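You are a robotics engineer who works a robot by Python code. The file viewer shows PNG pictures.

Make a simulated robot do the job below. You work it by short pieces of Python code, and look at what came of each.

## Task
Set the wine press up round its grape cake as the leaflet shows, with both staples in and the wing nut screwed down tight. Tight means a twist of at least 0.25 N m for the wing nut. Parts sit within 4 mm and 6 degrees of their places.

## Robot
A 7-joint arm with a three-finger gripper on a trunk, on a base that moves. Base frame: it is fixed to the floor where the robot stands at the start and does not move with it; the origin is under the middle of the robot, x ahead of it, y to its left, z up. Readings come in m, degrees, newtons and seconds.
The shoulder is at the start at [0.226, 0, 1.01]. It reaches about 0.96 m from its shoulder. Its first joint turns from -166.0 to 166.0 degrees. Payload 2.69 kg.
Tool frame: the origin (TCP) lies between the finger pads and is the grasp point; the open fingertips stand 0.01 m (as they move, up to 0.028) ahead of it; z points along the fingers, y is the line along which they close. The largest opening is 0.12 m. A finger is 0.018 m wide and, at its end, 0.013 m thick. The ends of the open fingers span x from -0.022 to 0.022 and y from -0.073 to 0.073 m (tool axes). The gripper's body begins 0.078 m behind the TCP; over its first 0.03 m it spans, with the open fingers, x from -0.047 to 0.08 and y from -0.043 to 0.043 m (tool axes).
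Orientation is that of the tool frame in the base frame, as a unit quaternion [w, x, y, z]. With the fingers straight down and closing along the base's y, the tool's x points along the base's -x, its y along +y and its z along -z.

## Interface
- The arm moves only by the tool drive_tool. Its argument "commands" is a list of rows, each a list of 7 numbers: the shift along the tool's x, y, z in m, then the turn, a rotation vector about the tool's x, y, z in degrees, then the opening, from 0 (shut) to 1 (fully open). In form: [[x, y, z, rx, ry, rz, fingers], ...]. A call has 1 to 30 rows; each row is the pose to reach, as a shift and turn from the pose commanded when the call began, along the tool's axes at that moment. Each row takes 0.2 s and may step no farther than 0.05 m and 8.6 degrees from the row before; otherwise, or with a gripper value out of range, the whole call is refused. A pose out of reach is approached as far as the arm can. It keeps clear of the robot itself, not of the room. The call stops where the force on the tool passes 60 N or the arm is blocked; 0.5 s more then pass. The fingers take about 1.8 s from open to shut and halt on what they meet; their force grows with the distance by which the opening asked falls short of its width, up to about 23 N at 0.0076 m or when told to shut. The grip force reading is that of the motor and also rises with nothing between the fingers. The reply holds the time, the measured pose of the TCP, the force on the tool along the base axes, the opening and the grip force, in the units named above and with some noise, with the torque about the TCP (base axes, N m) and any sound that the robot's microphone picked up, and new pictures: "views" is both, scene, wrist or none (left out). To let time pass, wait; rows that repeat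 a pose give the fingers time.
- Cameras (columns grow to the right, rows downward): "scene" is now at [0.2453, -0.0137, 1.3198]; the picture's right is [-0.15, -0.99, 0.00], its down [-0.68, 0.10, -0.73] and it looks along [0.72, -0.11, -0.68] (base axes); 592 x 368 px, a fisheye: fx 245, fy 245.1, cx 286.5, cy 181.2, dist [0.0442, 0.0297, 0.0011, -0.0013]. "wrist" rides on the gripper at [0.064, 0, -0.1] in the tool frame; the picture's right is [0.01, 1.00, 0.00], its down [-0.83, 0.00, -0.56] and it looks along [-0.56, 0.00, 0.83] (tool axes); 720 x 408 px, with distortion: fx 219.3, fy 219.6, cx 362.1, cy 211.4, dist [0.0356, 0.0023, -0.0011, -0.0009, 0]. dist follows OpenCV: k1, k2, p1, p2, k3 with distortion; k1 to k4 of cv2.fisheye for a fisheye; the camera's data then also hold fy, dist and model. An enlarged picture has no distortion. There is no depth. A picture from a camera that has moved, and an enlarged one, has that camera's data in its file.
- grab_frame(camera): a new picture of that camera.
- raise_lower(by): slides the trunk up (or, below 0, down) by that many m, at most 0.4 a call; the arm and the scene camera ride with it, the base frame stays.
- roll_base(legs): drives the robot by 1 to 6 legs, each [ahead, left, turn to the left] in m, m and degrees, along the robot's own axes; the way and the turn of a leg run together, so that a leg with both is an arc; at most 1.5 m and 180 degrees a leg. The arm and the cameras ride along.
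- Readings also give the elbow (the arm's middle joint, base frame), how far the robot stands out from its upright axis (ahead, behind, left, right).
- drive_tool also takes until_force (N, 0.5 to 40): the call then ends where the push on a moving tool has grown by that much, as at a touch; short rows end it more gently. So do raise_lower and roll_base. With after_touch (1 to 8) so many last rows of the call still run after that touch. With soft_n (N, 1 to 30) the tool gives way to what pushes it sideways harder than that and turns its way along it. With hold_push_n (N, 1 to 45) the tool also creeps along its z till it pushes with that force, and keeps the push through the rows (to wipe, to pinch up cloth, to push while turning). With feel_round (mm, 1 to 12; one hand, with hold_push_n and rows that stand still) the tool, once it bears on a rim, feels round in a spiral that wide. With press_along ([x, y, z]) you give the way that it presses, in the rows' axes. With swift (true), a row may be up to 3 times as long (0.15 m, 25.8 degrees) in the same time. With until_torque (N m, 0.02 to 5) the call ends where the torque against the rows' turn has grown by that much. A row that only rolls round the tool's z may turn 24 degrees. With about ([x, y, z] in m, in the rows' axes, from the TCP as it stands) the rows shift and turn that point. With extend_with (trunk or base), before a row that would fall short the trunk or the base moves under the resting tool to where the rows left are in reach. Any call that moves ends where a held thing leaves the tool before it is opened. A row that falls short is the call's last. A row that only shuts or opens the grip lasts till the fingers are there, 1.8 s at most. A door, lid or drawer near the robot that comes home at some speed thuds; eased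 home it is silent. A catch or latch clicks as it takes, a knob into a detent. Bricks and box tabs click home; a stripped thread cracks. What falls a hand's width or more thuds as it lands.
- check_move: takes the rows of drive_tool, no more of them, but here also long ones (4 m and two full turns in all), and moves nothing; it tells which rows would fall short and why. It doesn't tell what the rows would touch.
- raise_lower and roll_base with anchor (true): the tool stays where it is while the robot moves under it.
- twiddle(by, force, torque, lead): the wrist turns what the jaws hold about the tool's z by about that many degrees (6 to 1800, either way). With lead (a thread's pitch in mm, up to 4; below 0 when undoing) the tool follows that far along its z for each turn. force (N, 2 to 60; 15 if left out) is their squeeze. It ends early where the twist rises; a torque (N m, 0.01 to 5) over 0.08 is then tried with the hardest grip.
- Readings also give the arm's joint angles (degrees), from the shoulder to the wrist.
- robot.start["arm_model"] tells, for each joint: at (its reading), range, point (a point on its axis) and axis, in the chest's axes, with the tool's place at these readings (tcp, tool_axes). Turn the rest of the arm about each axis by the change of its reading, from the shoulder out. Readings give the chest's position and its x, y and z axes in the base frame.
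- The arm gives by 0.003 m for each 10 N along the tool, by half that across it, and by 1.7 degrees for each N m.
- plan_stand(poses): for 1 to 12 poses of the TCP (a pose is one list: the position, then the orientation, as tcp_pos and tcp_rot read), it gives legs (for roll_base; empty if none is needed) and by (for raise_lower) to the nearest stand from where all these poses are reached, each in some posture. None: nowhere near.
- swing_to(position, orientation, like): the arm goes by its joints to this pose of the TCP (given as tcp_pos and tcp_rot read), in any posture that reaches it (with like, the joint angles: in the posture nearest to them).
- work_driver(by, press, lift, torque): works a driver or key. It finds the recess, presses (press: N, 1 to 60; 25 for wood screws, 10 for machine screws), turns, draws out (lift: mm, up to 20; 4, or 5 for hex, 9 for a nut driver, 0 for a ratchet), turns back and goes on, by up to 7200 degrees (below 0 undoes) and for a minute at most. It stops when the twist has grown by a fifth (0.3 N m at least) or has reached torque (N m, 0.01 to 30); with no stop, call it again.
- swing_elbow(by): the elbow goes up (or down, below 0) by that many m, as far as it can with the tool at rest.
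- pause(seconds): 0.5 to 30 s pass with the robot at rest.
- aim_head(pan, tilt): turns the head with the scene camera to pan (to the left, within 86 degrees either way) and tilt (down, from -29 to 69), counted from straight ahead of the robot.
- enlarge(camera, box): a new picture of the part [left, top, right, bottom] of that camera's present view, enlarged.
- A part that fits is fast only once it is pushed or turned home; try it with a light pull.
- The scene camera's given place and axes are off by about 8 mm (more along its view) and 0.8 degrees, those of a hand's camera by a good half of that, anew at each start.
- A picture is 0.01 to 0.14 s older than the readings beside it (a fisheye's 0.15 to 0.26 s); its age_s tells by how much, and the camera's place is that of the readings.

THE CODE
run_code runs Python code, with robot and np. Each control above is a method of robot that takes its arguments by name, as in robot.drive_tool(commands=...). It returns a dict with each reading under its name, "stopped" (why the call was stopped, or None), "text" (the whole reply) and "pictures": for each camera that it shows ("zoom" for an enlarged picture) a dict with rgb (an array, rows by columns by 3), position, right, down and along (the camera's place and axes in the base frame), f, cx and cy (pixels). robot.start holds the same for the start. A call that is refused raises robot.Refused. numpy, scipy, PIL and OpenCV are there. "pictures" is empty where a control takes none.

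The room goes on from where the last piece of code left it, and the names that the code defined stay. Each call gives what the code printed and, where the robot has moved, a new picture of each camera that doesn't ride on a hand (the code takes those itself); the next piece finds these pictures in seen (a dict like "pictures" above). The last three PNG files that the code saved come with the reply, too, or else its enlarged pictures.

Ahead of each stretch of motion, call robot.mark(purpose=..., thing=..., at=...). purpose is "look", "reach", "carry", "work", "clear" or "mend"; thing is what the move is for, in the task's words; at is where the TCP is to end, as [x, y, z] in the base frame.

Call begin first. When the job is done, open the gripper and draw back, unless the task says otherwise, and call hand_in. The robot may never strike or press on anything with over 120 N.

Request:
begin()

```text
The code runs in /workdir/runs/start0.
time: 0.0
tcp_pos: [0.4738, 0.1943, 0.9997]
tcp_rot: [-0.001, 0.0, 1.0, 0.0]
force: [-0.1, 0.5, -0.5]
ft_torque: [0.0, -0.01, -0.03]
grip_width: 0.12
gripper_force: 0.0
joint angles: [-99.2, 95.6, 52.9, 126.4, 61.3, 115.2, 144.3]
elbow: [0.199, 0.3541, 1.0692]
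trunk travel left (down, up): [-0.587, 0.026]
robot x, y, heading: [0.0002, 0.0018, -0.2]
stands out: [0.525, 0.306, 0.428, 0.306]
chest position: [0.1266, 0.0005, 1.0097]
chest axes: [[1.0, 0.0, 0.0], [0.0, 1.0, 0.0], [0.0, 0.0, 1.0]]
head pan, tilt: [-8.7, 43.2]
at 0 s; pictures: scene
```

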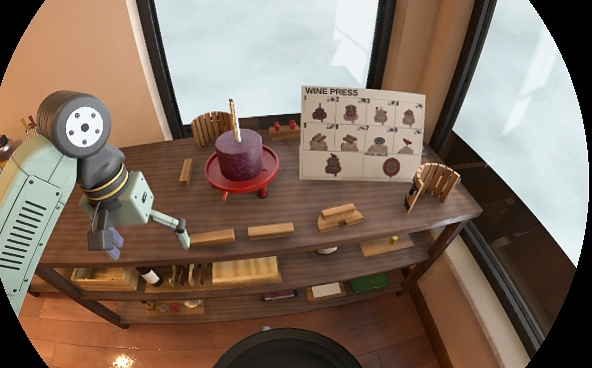

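```python
print(robot.start.keys())
for k,v in robot.start.items():
    if k!='pictures': print(k, v)
r=robot.enlarge(camera='scene', box=[295,80,430,190])
print(r['text'])
p=r['pictures']['zoom']; print({k:(v if k!='rgb' else v.shape) for k,v in p.items()})
```

```text
dict_keys(['stopped', 'text', 'time', 'tcp_pos', 'tcp_rot', 'force', 'ft_torque', 'grip_width', 'gripper_force', 'joint angles', 'elbow', 'trunk travel left (down, up)', 'robot x, y, heading', 'stands out', 'chest position', 'chest axes', 'head pan, tilt', 'pictures', 'arm_model'])
stopped None
text time: 0.0
tcp_pos: [0.4738, 0.1943, 0.9997]
tcp_rot: [-0.001, 0.0, 1.0, 0.0]
force: [-0.1, 0.5, -0.5]
ft_torque: [0.0, -0.01, -0.03]
grip_width: 0.12
gripper_force: 0.0
joint angles: [-99.2, 95.6, 52.9, 126.4, 61.3, 115.2, 144.3]
elbow: [0.199, 0.3541, 1.0692]
trunk travel left (down, up): [-0.587, 0.026]
robot x, y, heading: [0.0002, 0.0018, -0.2]
stands out: [0.525, 0.306, 0.428, 0.306]
chest position: [0.1266, 0.0005, 1.0097]
chest axes: [[1.0, 0.0, 0.0], [0.0, 1.0, 0.0], [0.0, 0.0, 1.0]]
head pan, tilt: [-8.7, 43.2]
time 0.0
tcp_pos [0.4738, 0.1943, 0.9997]
tcp_rot [-0.001, 0.0, 1.0, 0.0]
force [-0.1, 0.5, -0.5]
ft_torque [0.0, -0.01, -0.03]
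grip_width 0.12
gripper_force 0.0
joint angles [-99.2, 95.6, 52.9, 126.4, 61.3, 115.2, 144.3]
elbow [0.199, 0.3541, 1.0692]
trunk travel left (down, up) [-0.587, 0.026]
robot x, y, heading [0.0002, 0.0018, -0.2]
stands out [0.525, 0.306, 0.428, 0.306]
chest position [0.1266, 0.0005, 1.0097]
chest axes [[1.0, 0.0, 0.0], [0.0, 1.0, 0.0], [0.0, 0.0, 1.0]]
head pan, tilt [-8.7, 43.2]
arm_model {'at': [-99.16, 95.59, 52.93, 126.4, 61.28, 115.16, 144.3], 'range': [[-164.0, 164.0], [-66.0, 124.0], [-147.0, 147.0], [2.0, 147.0], [-164.0, 164.0], [-115.0, 115.0], [-172.0, 172.0]], 'point': [[0.1, 0.0, 0.1], [0.1, 0.0, 0.0], [0.0829, 0.1061, 0.0105], [0.0711, 0.3562, 0.0563], [0.168, 0.3247, 0.1205], [0.3481, 0.1956, 0.2246], [0.3481, 0.1956, 0.1546]], 'axis': [[0.0, 0.0, -1.0], [0.9873, 0.1591, 0.0], [-0.1584, 0.9826, 0.0975], [0.5827, 0.1727, -0.7941], [0.7356, -0.5275, 0.4251], [0.583, 0.8125, -0.0006], [-0.0005, -0.0004, -1.0]], 'slides': [False, False, False, False, False, False, False], 'tcp': [0.348, 0.1955, -0.0108], 'tool_axes': [[-1.0, -0.0007, 0.0005], [-0.0007, 1.0, -0.0004], [-0.0005, -0.0004, -1.0]]}
3.72 times; it has an f, cx and cy of its own
{'position': array([ 0.2453, -0.0137,  1.3198]), 'right': array([-0.151 , -0.9885,  0.    ]), 'down': array([-0.6767,  0.1033, -0.729 ]), 'along': array([ 0.7207, -0.11  , -0.6845]), 'f': 911.9, 'cx': -31.9, 'cy': 497.6, 'age_s': 0.165, 'rgb': (592, 592, 3)}
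at 0 s; pictures: 002_zoom.png
```

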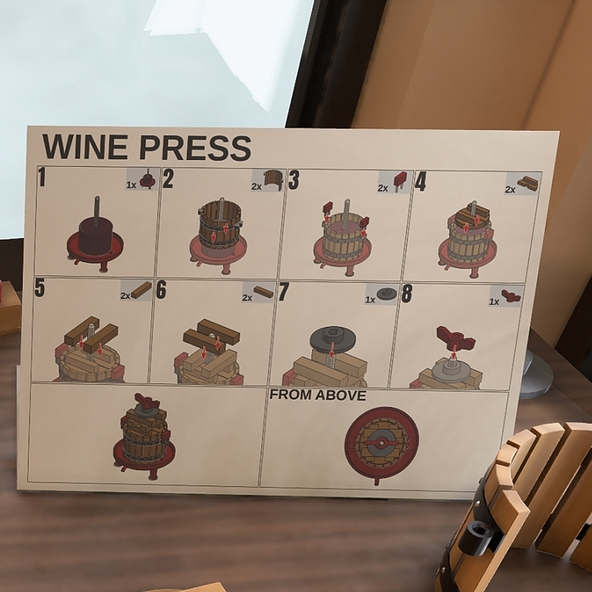

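```python
from PIL import Image
import cv2
def Z(box,cam='scene',name=None,scale=None):
    r=robot.enlarge(camera=cam, box=box)
    p=r['pictures']['zoom']
    if name:
        im=Image.fromarray(p['rgb'])
        if scale: im=im.resize((int(im.width*scale),int(im.height*scale)),Image.LANCZOS)
        im.save(name)
    return p
a=Z([300,92,365,130],name='a.png',scale=2)
b=Z([362,95,427,133],name='b.png',scale=2)
c=Z([300,120,365,158],name='c.png',scale=2)
```

```text
at 0 s; pictures: a.png, b.png, c.png
```

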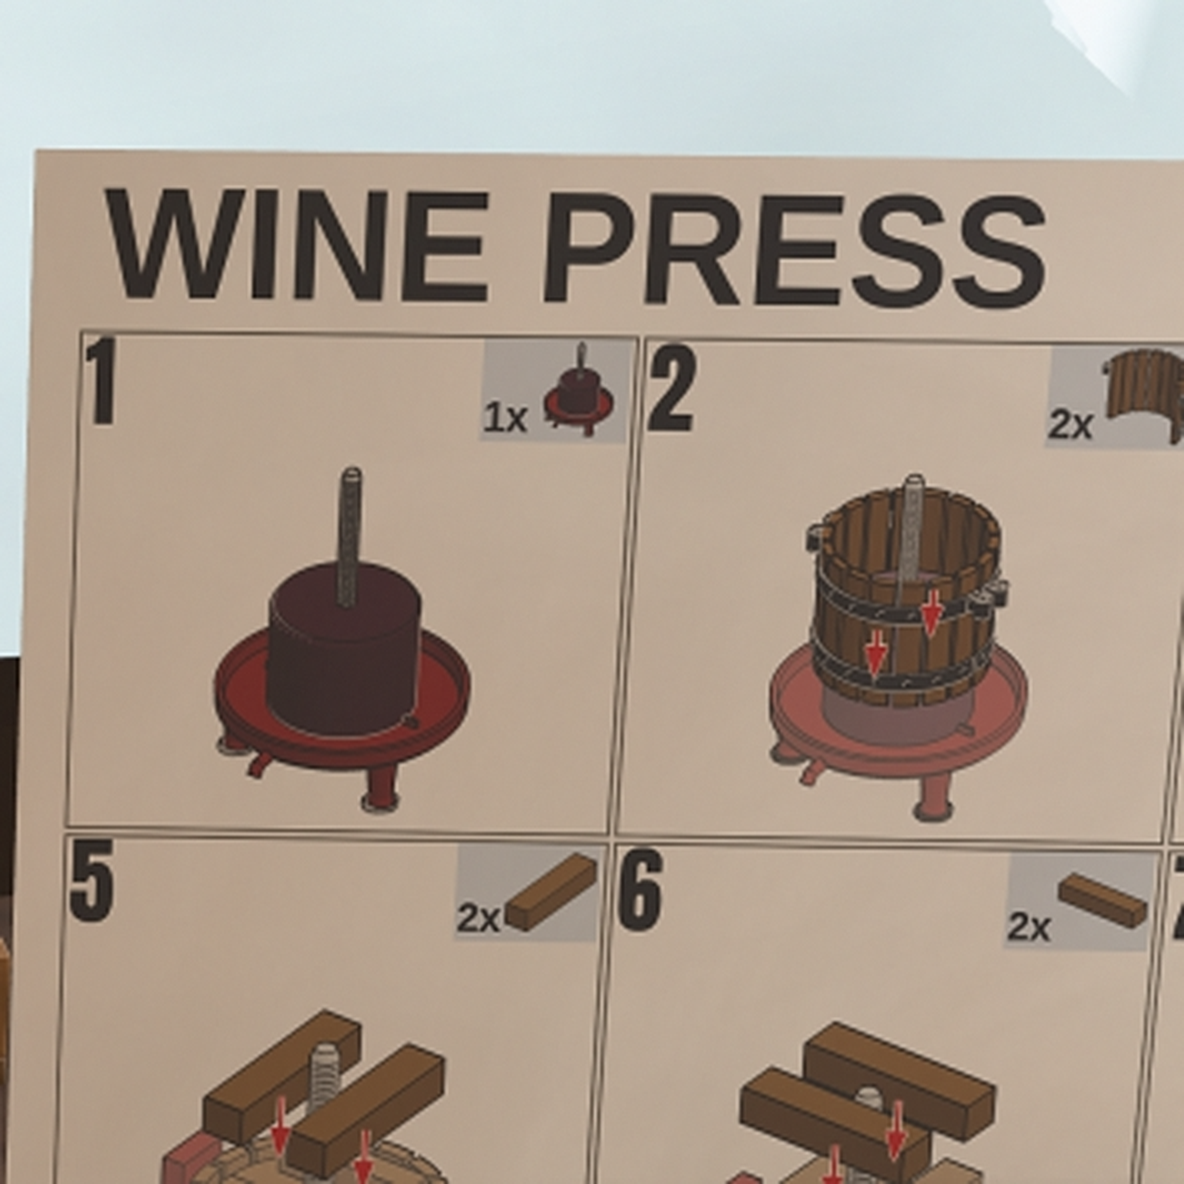

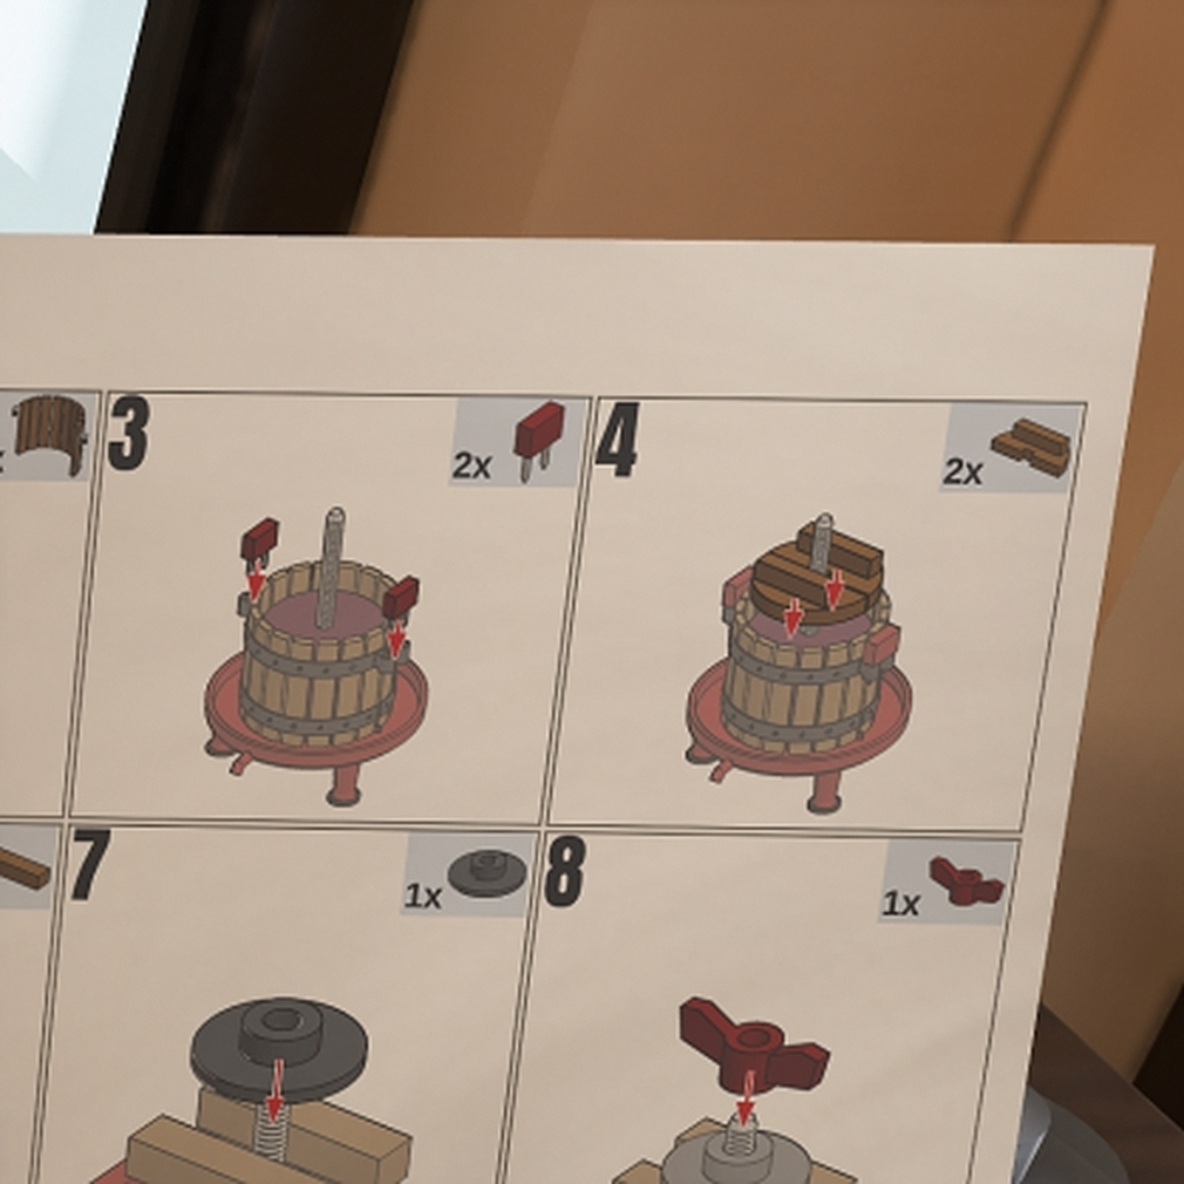

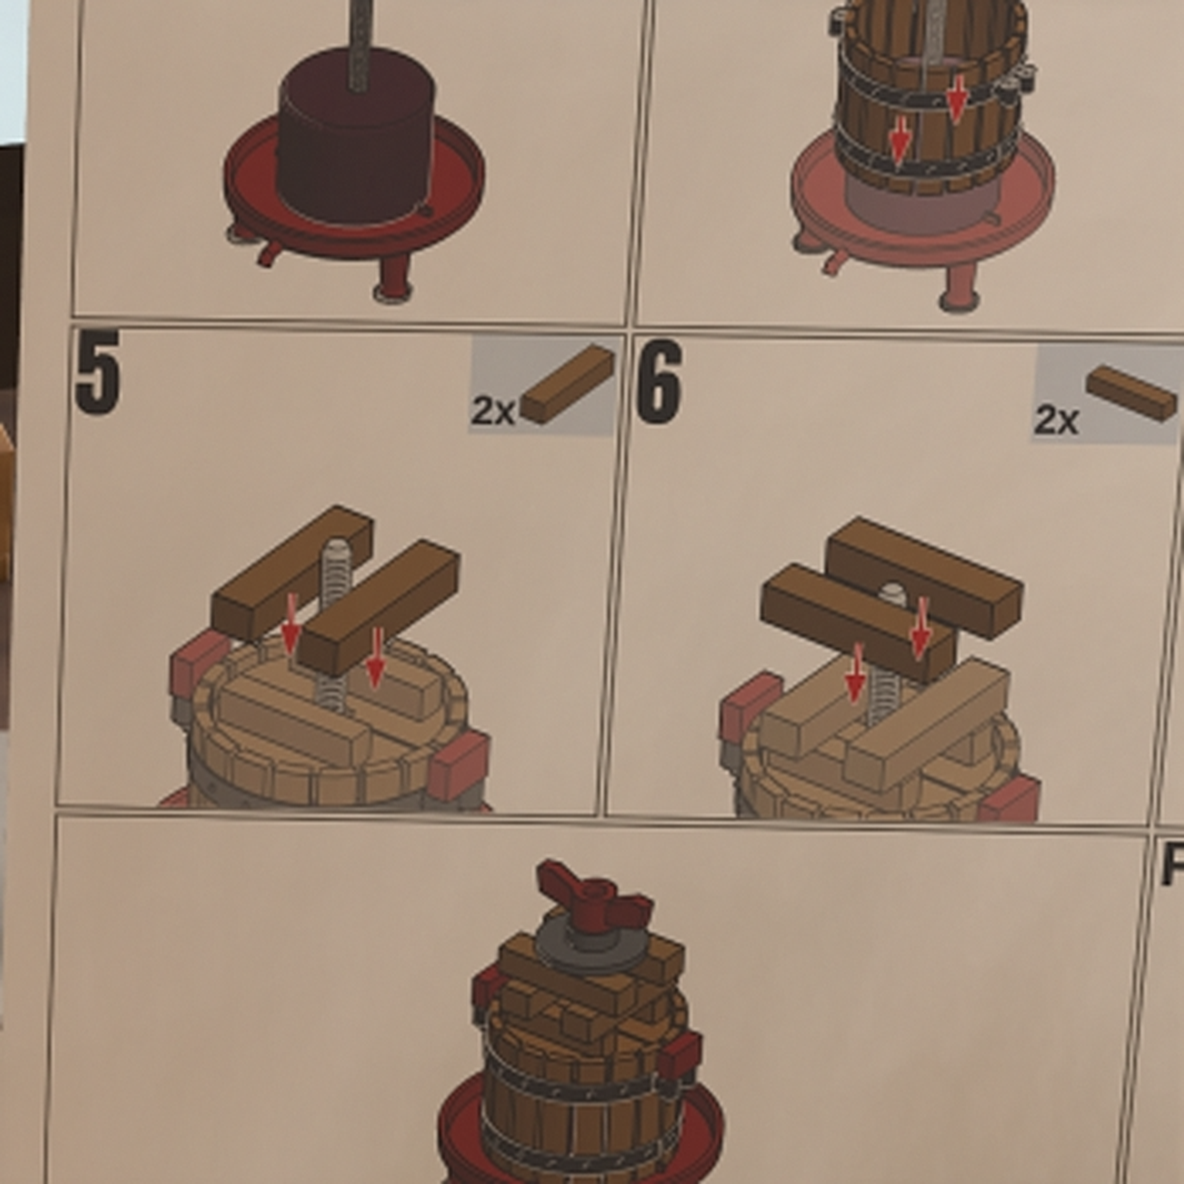

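```python
a=Z([375,150,409,184],name='a.png',scale=2)
b=Z([316,148,350,182],name='b.png',scale=2)
c=Z([180,90,300,210],name='c.png',scale=2)
```

```text
at 0 s; pictures: a.png, b.png, c.png
```

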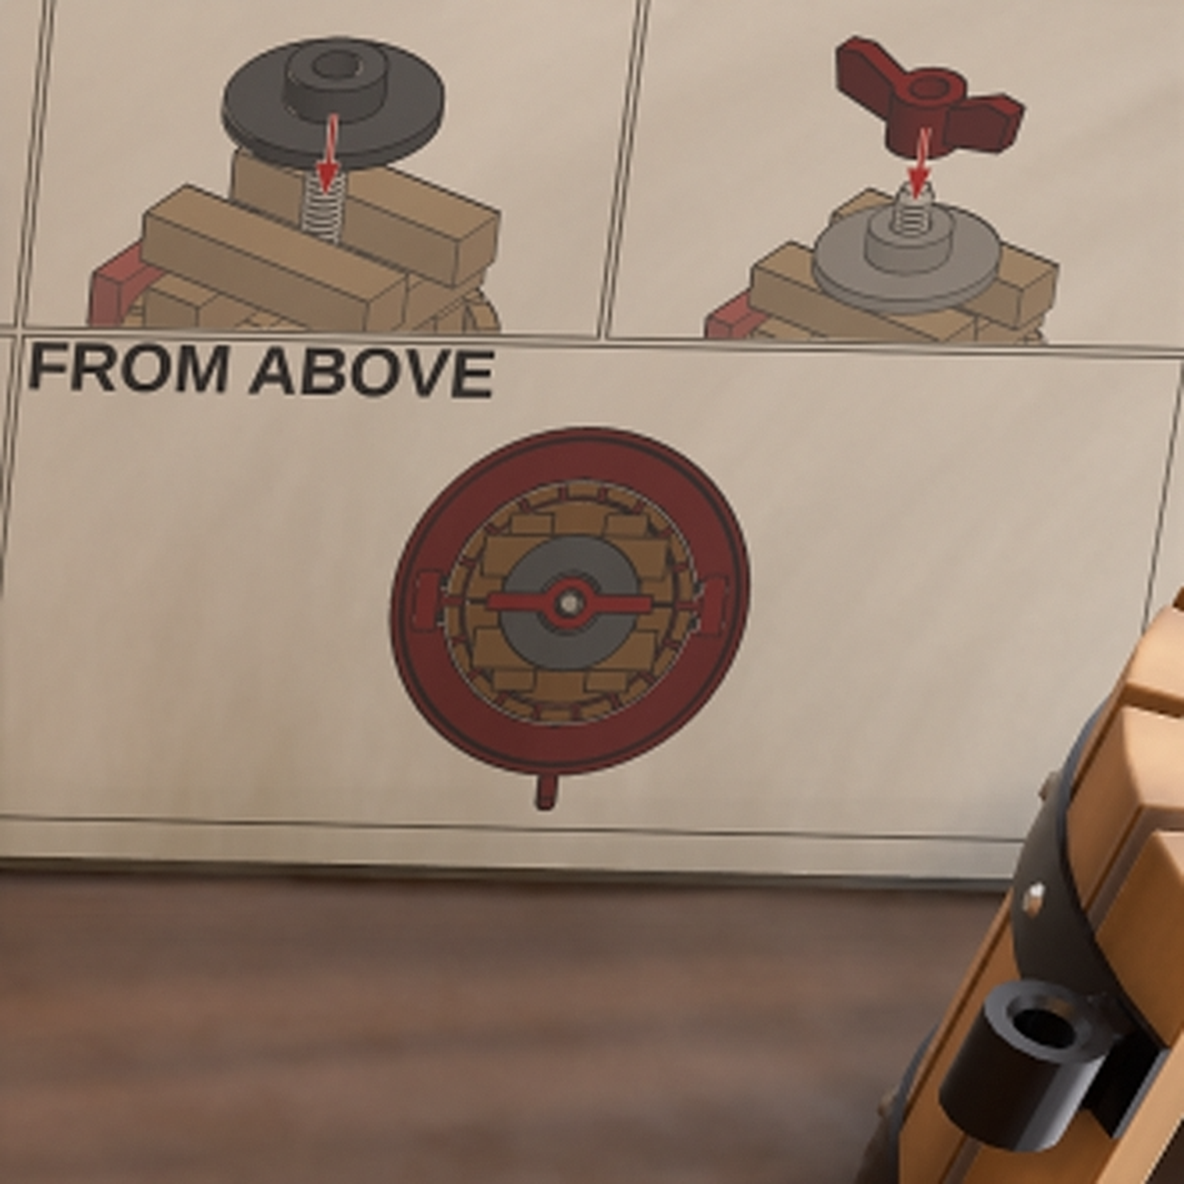

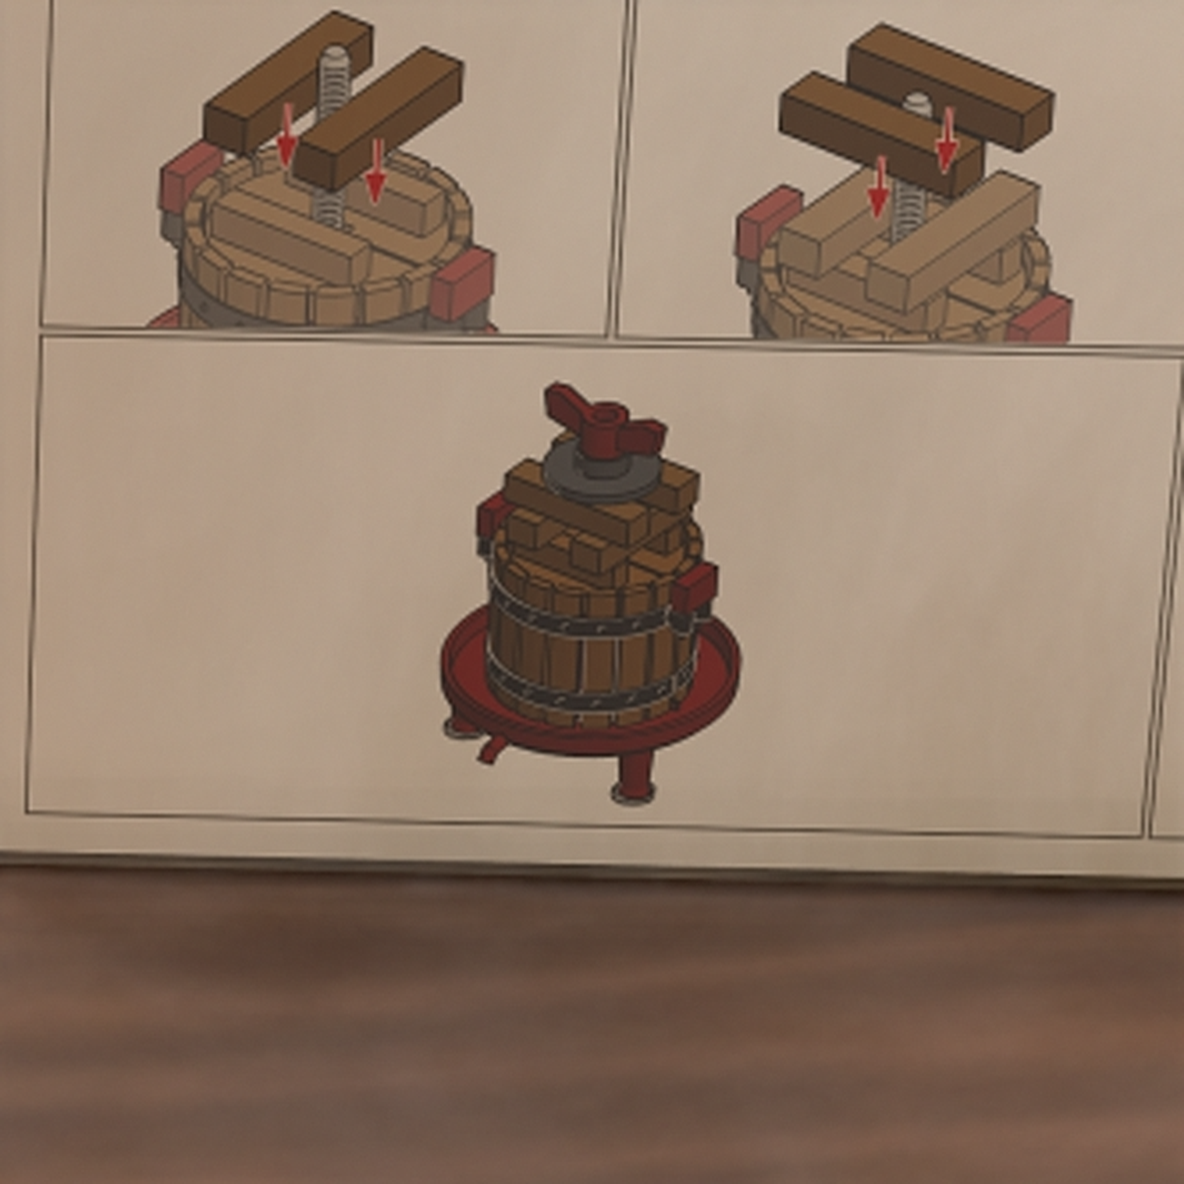

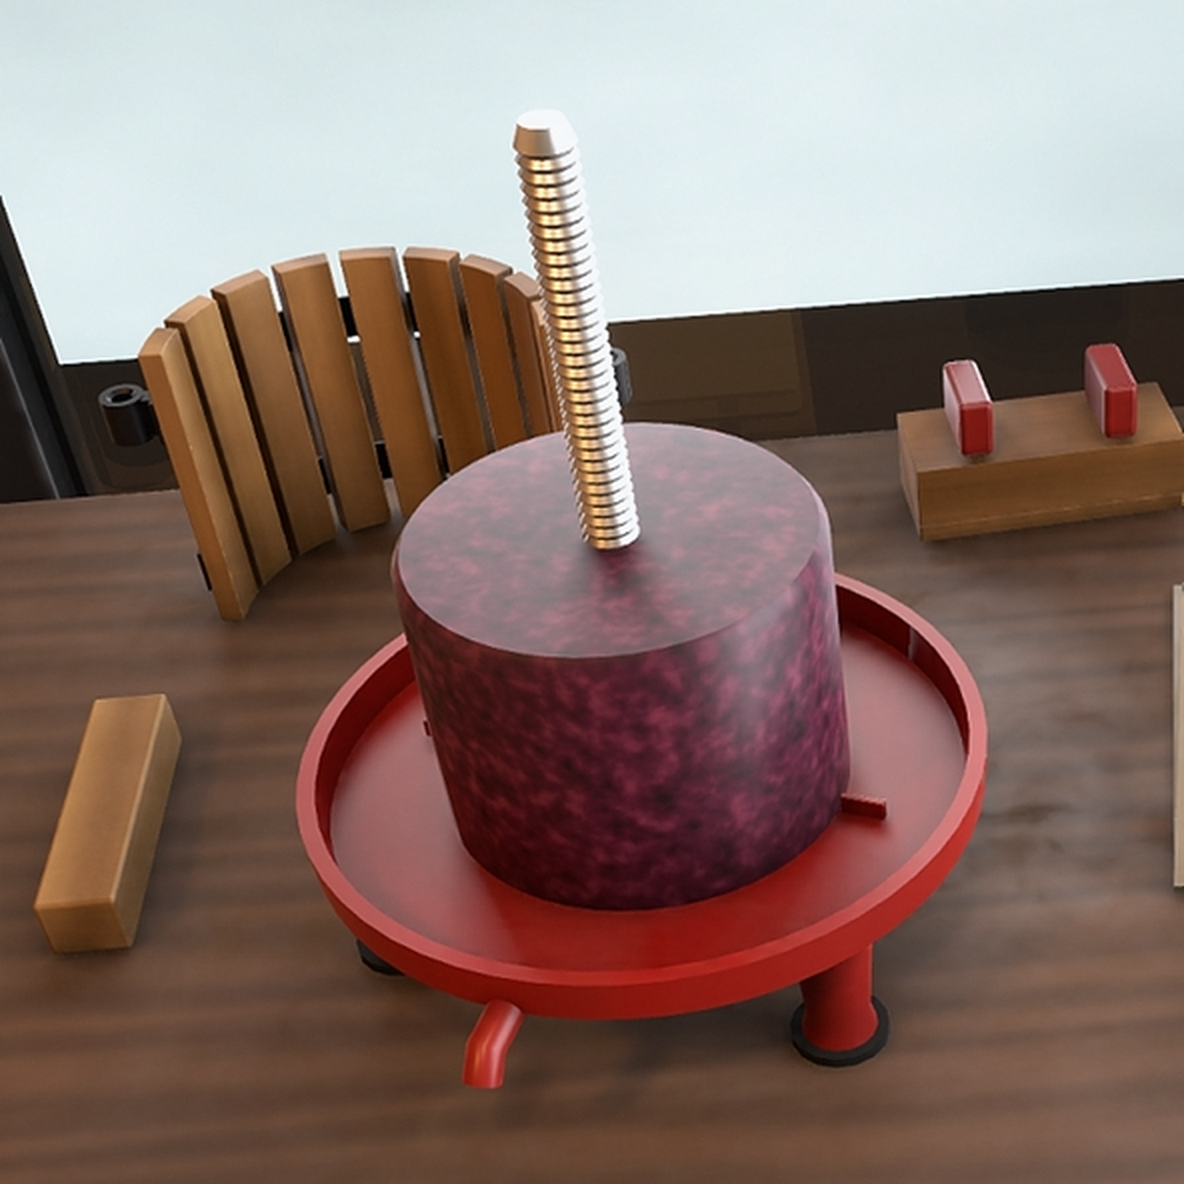

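```python
a=Z([380,125,490,235],name='a.png',scale=2)
b=Z([170,140,380,260],name='b.png',scale=2)
r=robot.grab_frame(camera='wrist'); w=r['pictures']['wrist']; Image.fromarray(w['rgb']).resize((1440,816),Image.LANCZOS).save('c.png')
print({k:(v if k!='rgb' else v.shape) for k,v in w.items()})
```

```text
{'position': array([0.4107, 0.196 , 1.0997]), 'right': array([-5.5e-03,  1.0e+00, -6.0e-04]), 'down': array([0.8324, 0.0049, 0.5541]), 'along': array([ 0.5541,  0.0026, -0.8324]), 'f': 219.3, 'cx': 362.1, 'cy': 211.4, 'fy': 219.6, 'dist': array([ 0.0356,  0.0023, -0.0011, -0.0009,  0.    ]), 'model': 'radial', 'age_s': 0.039, 'rgb': (408, 720, 3)}
at 0 s; pictures: a.png, b.png, c.png
```

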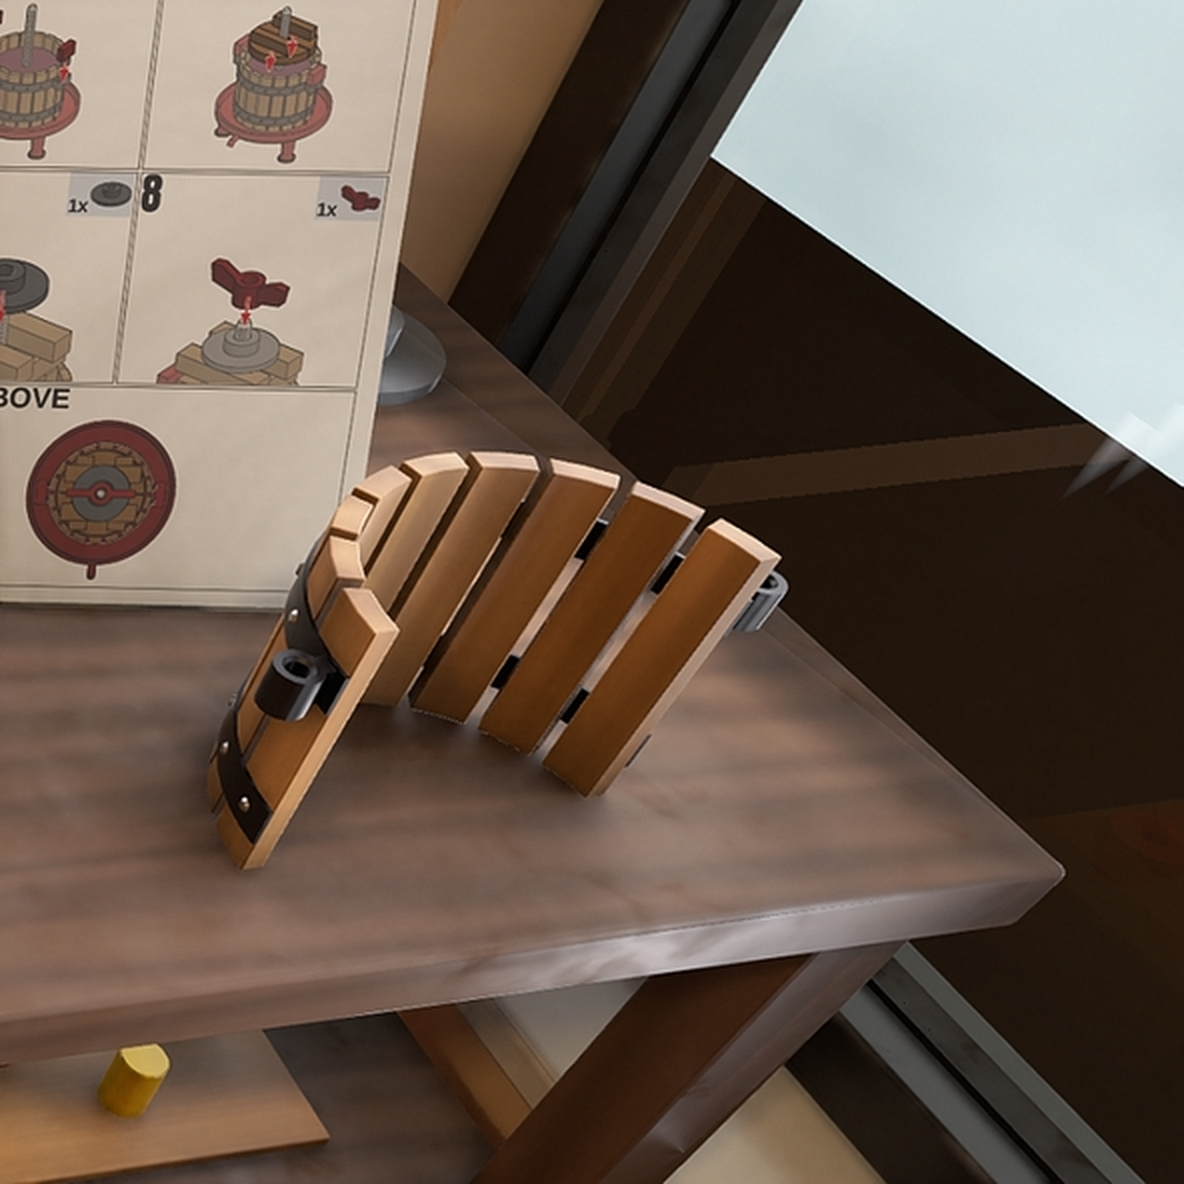

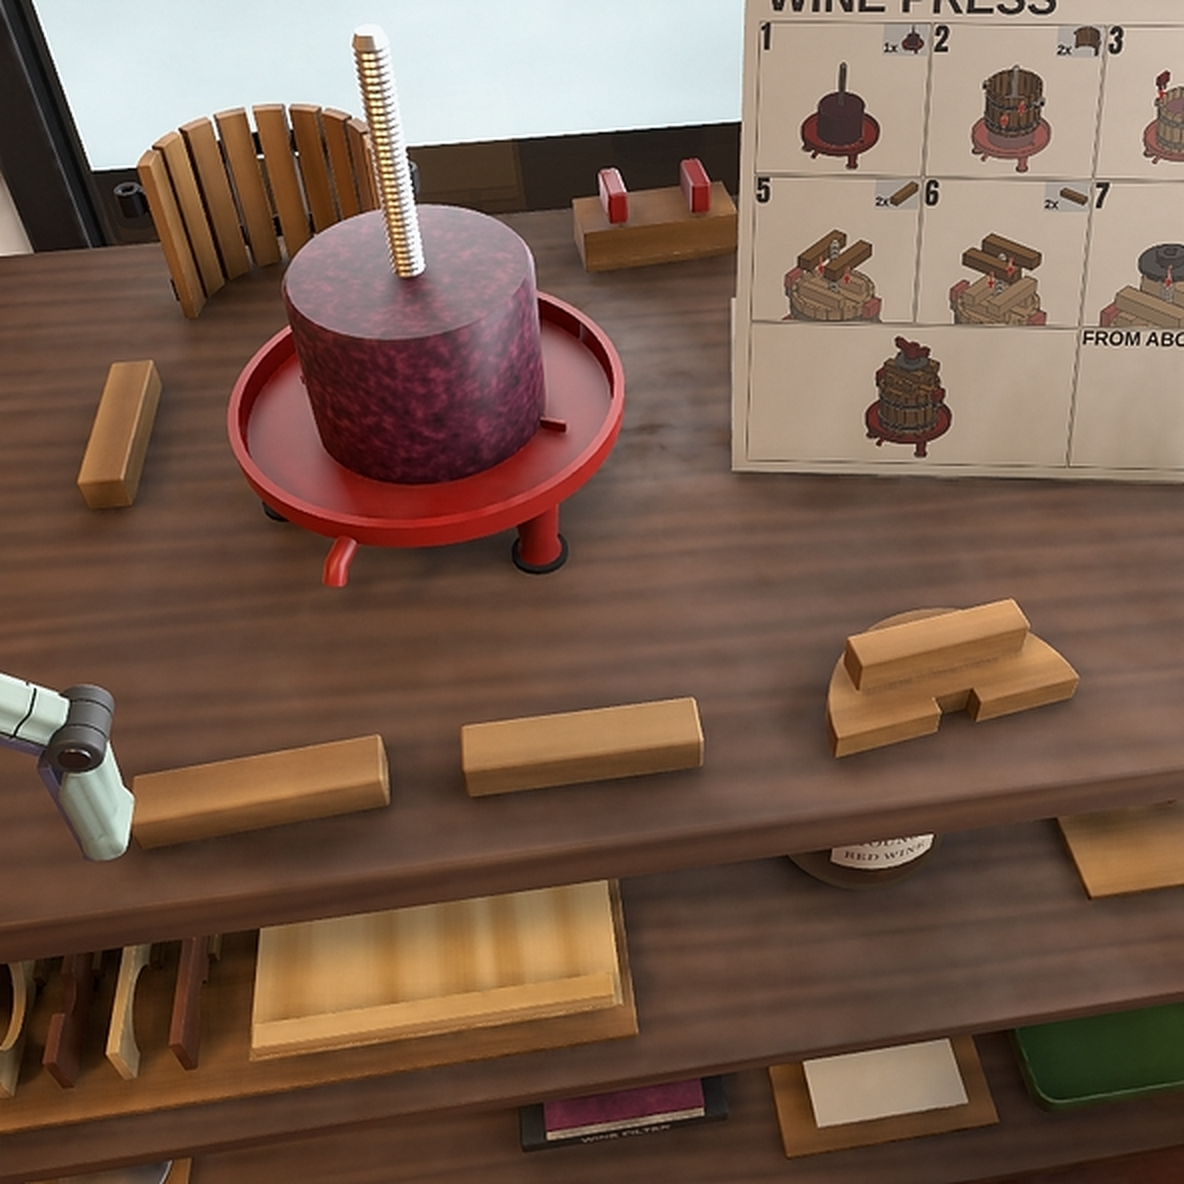

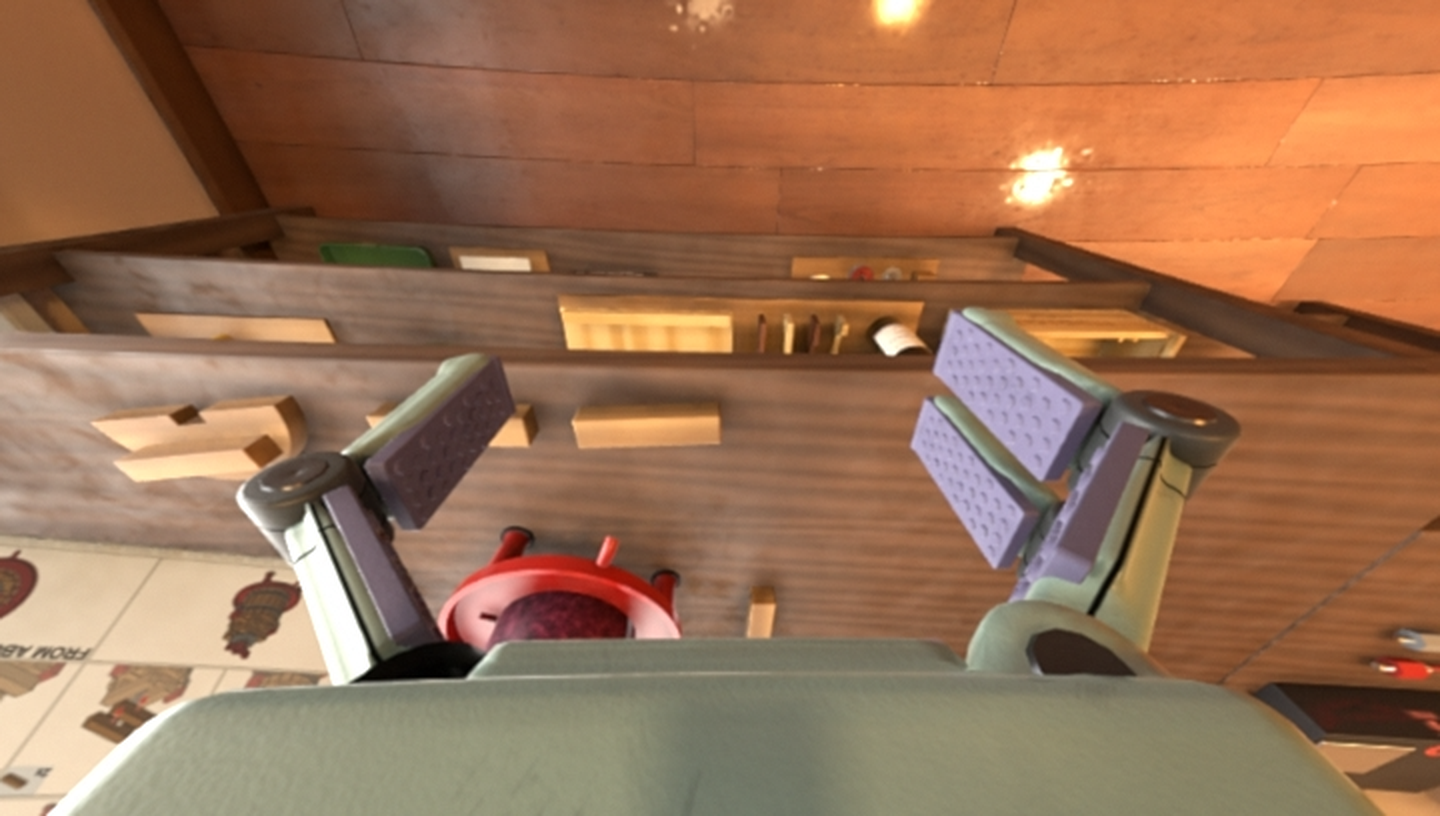

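```python
a=Z([0,100,200,300],name='a.png',scale=2)
b=Z([230,80,330,180],name='b.png',scale=2)
r=robot.grab_frame(camera='scene'); s=r['pictures']['scene']; Image.fromarray(s['rgb']).resize((592*3,368*3),Image.LANCZOS).save('c.png')
print({k:(v if k!='rgb' else v.shape) for k,v in s.items()})
```

```text
{'position': array([ 0.2453, -0.0137,  1.3198]), 'right': array([-0.151 , -0.9885,  0.    ]), 'down': array([-0.6767,  0.1033, -0.729 ]), 'along': array([ 0.7207, -0.11  , -0.6845]), 'f': 245.0, 'cx': 286.5, 'cy': 181.2, 'fy': 245.1, 'dist': array([ 0.0442,  0.0297,  0.0011, -0.0013]), 'model': 'fisheye', 'age_s': 0.165, 'rgb': (368, 592, 3)}
at 0 s; pictures: a.png, b.png, c.png
```

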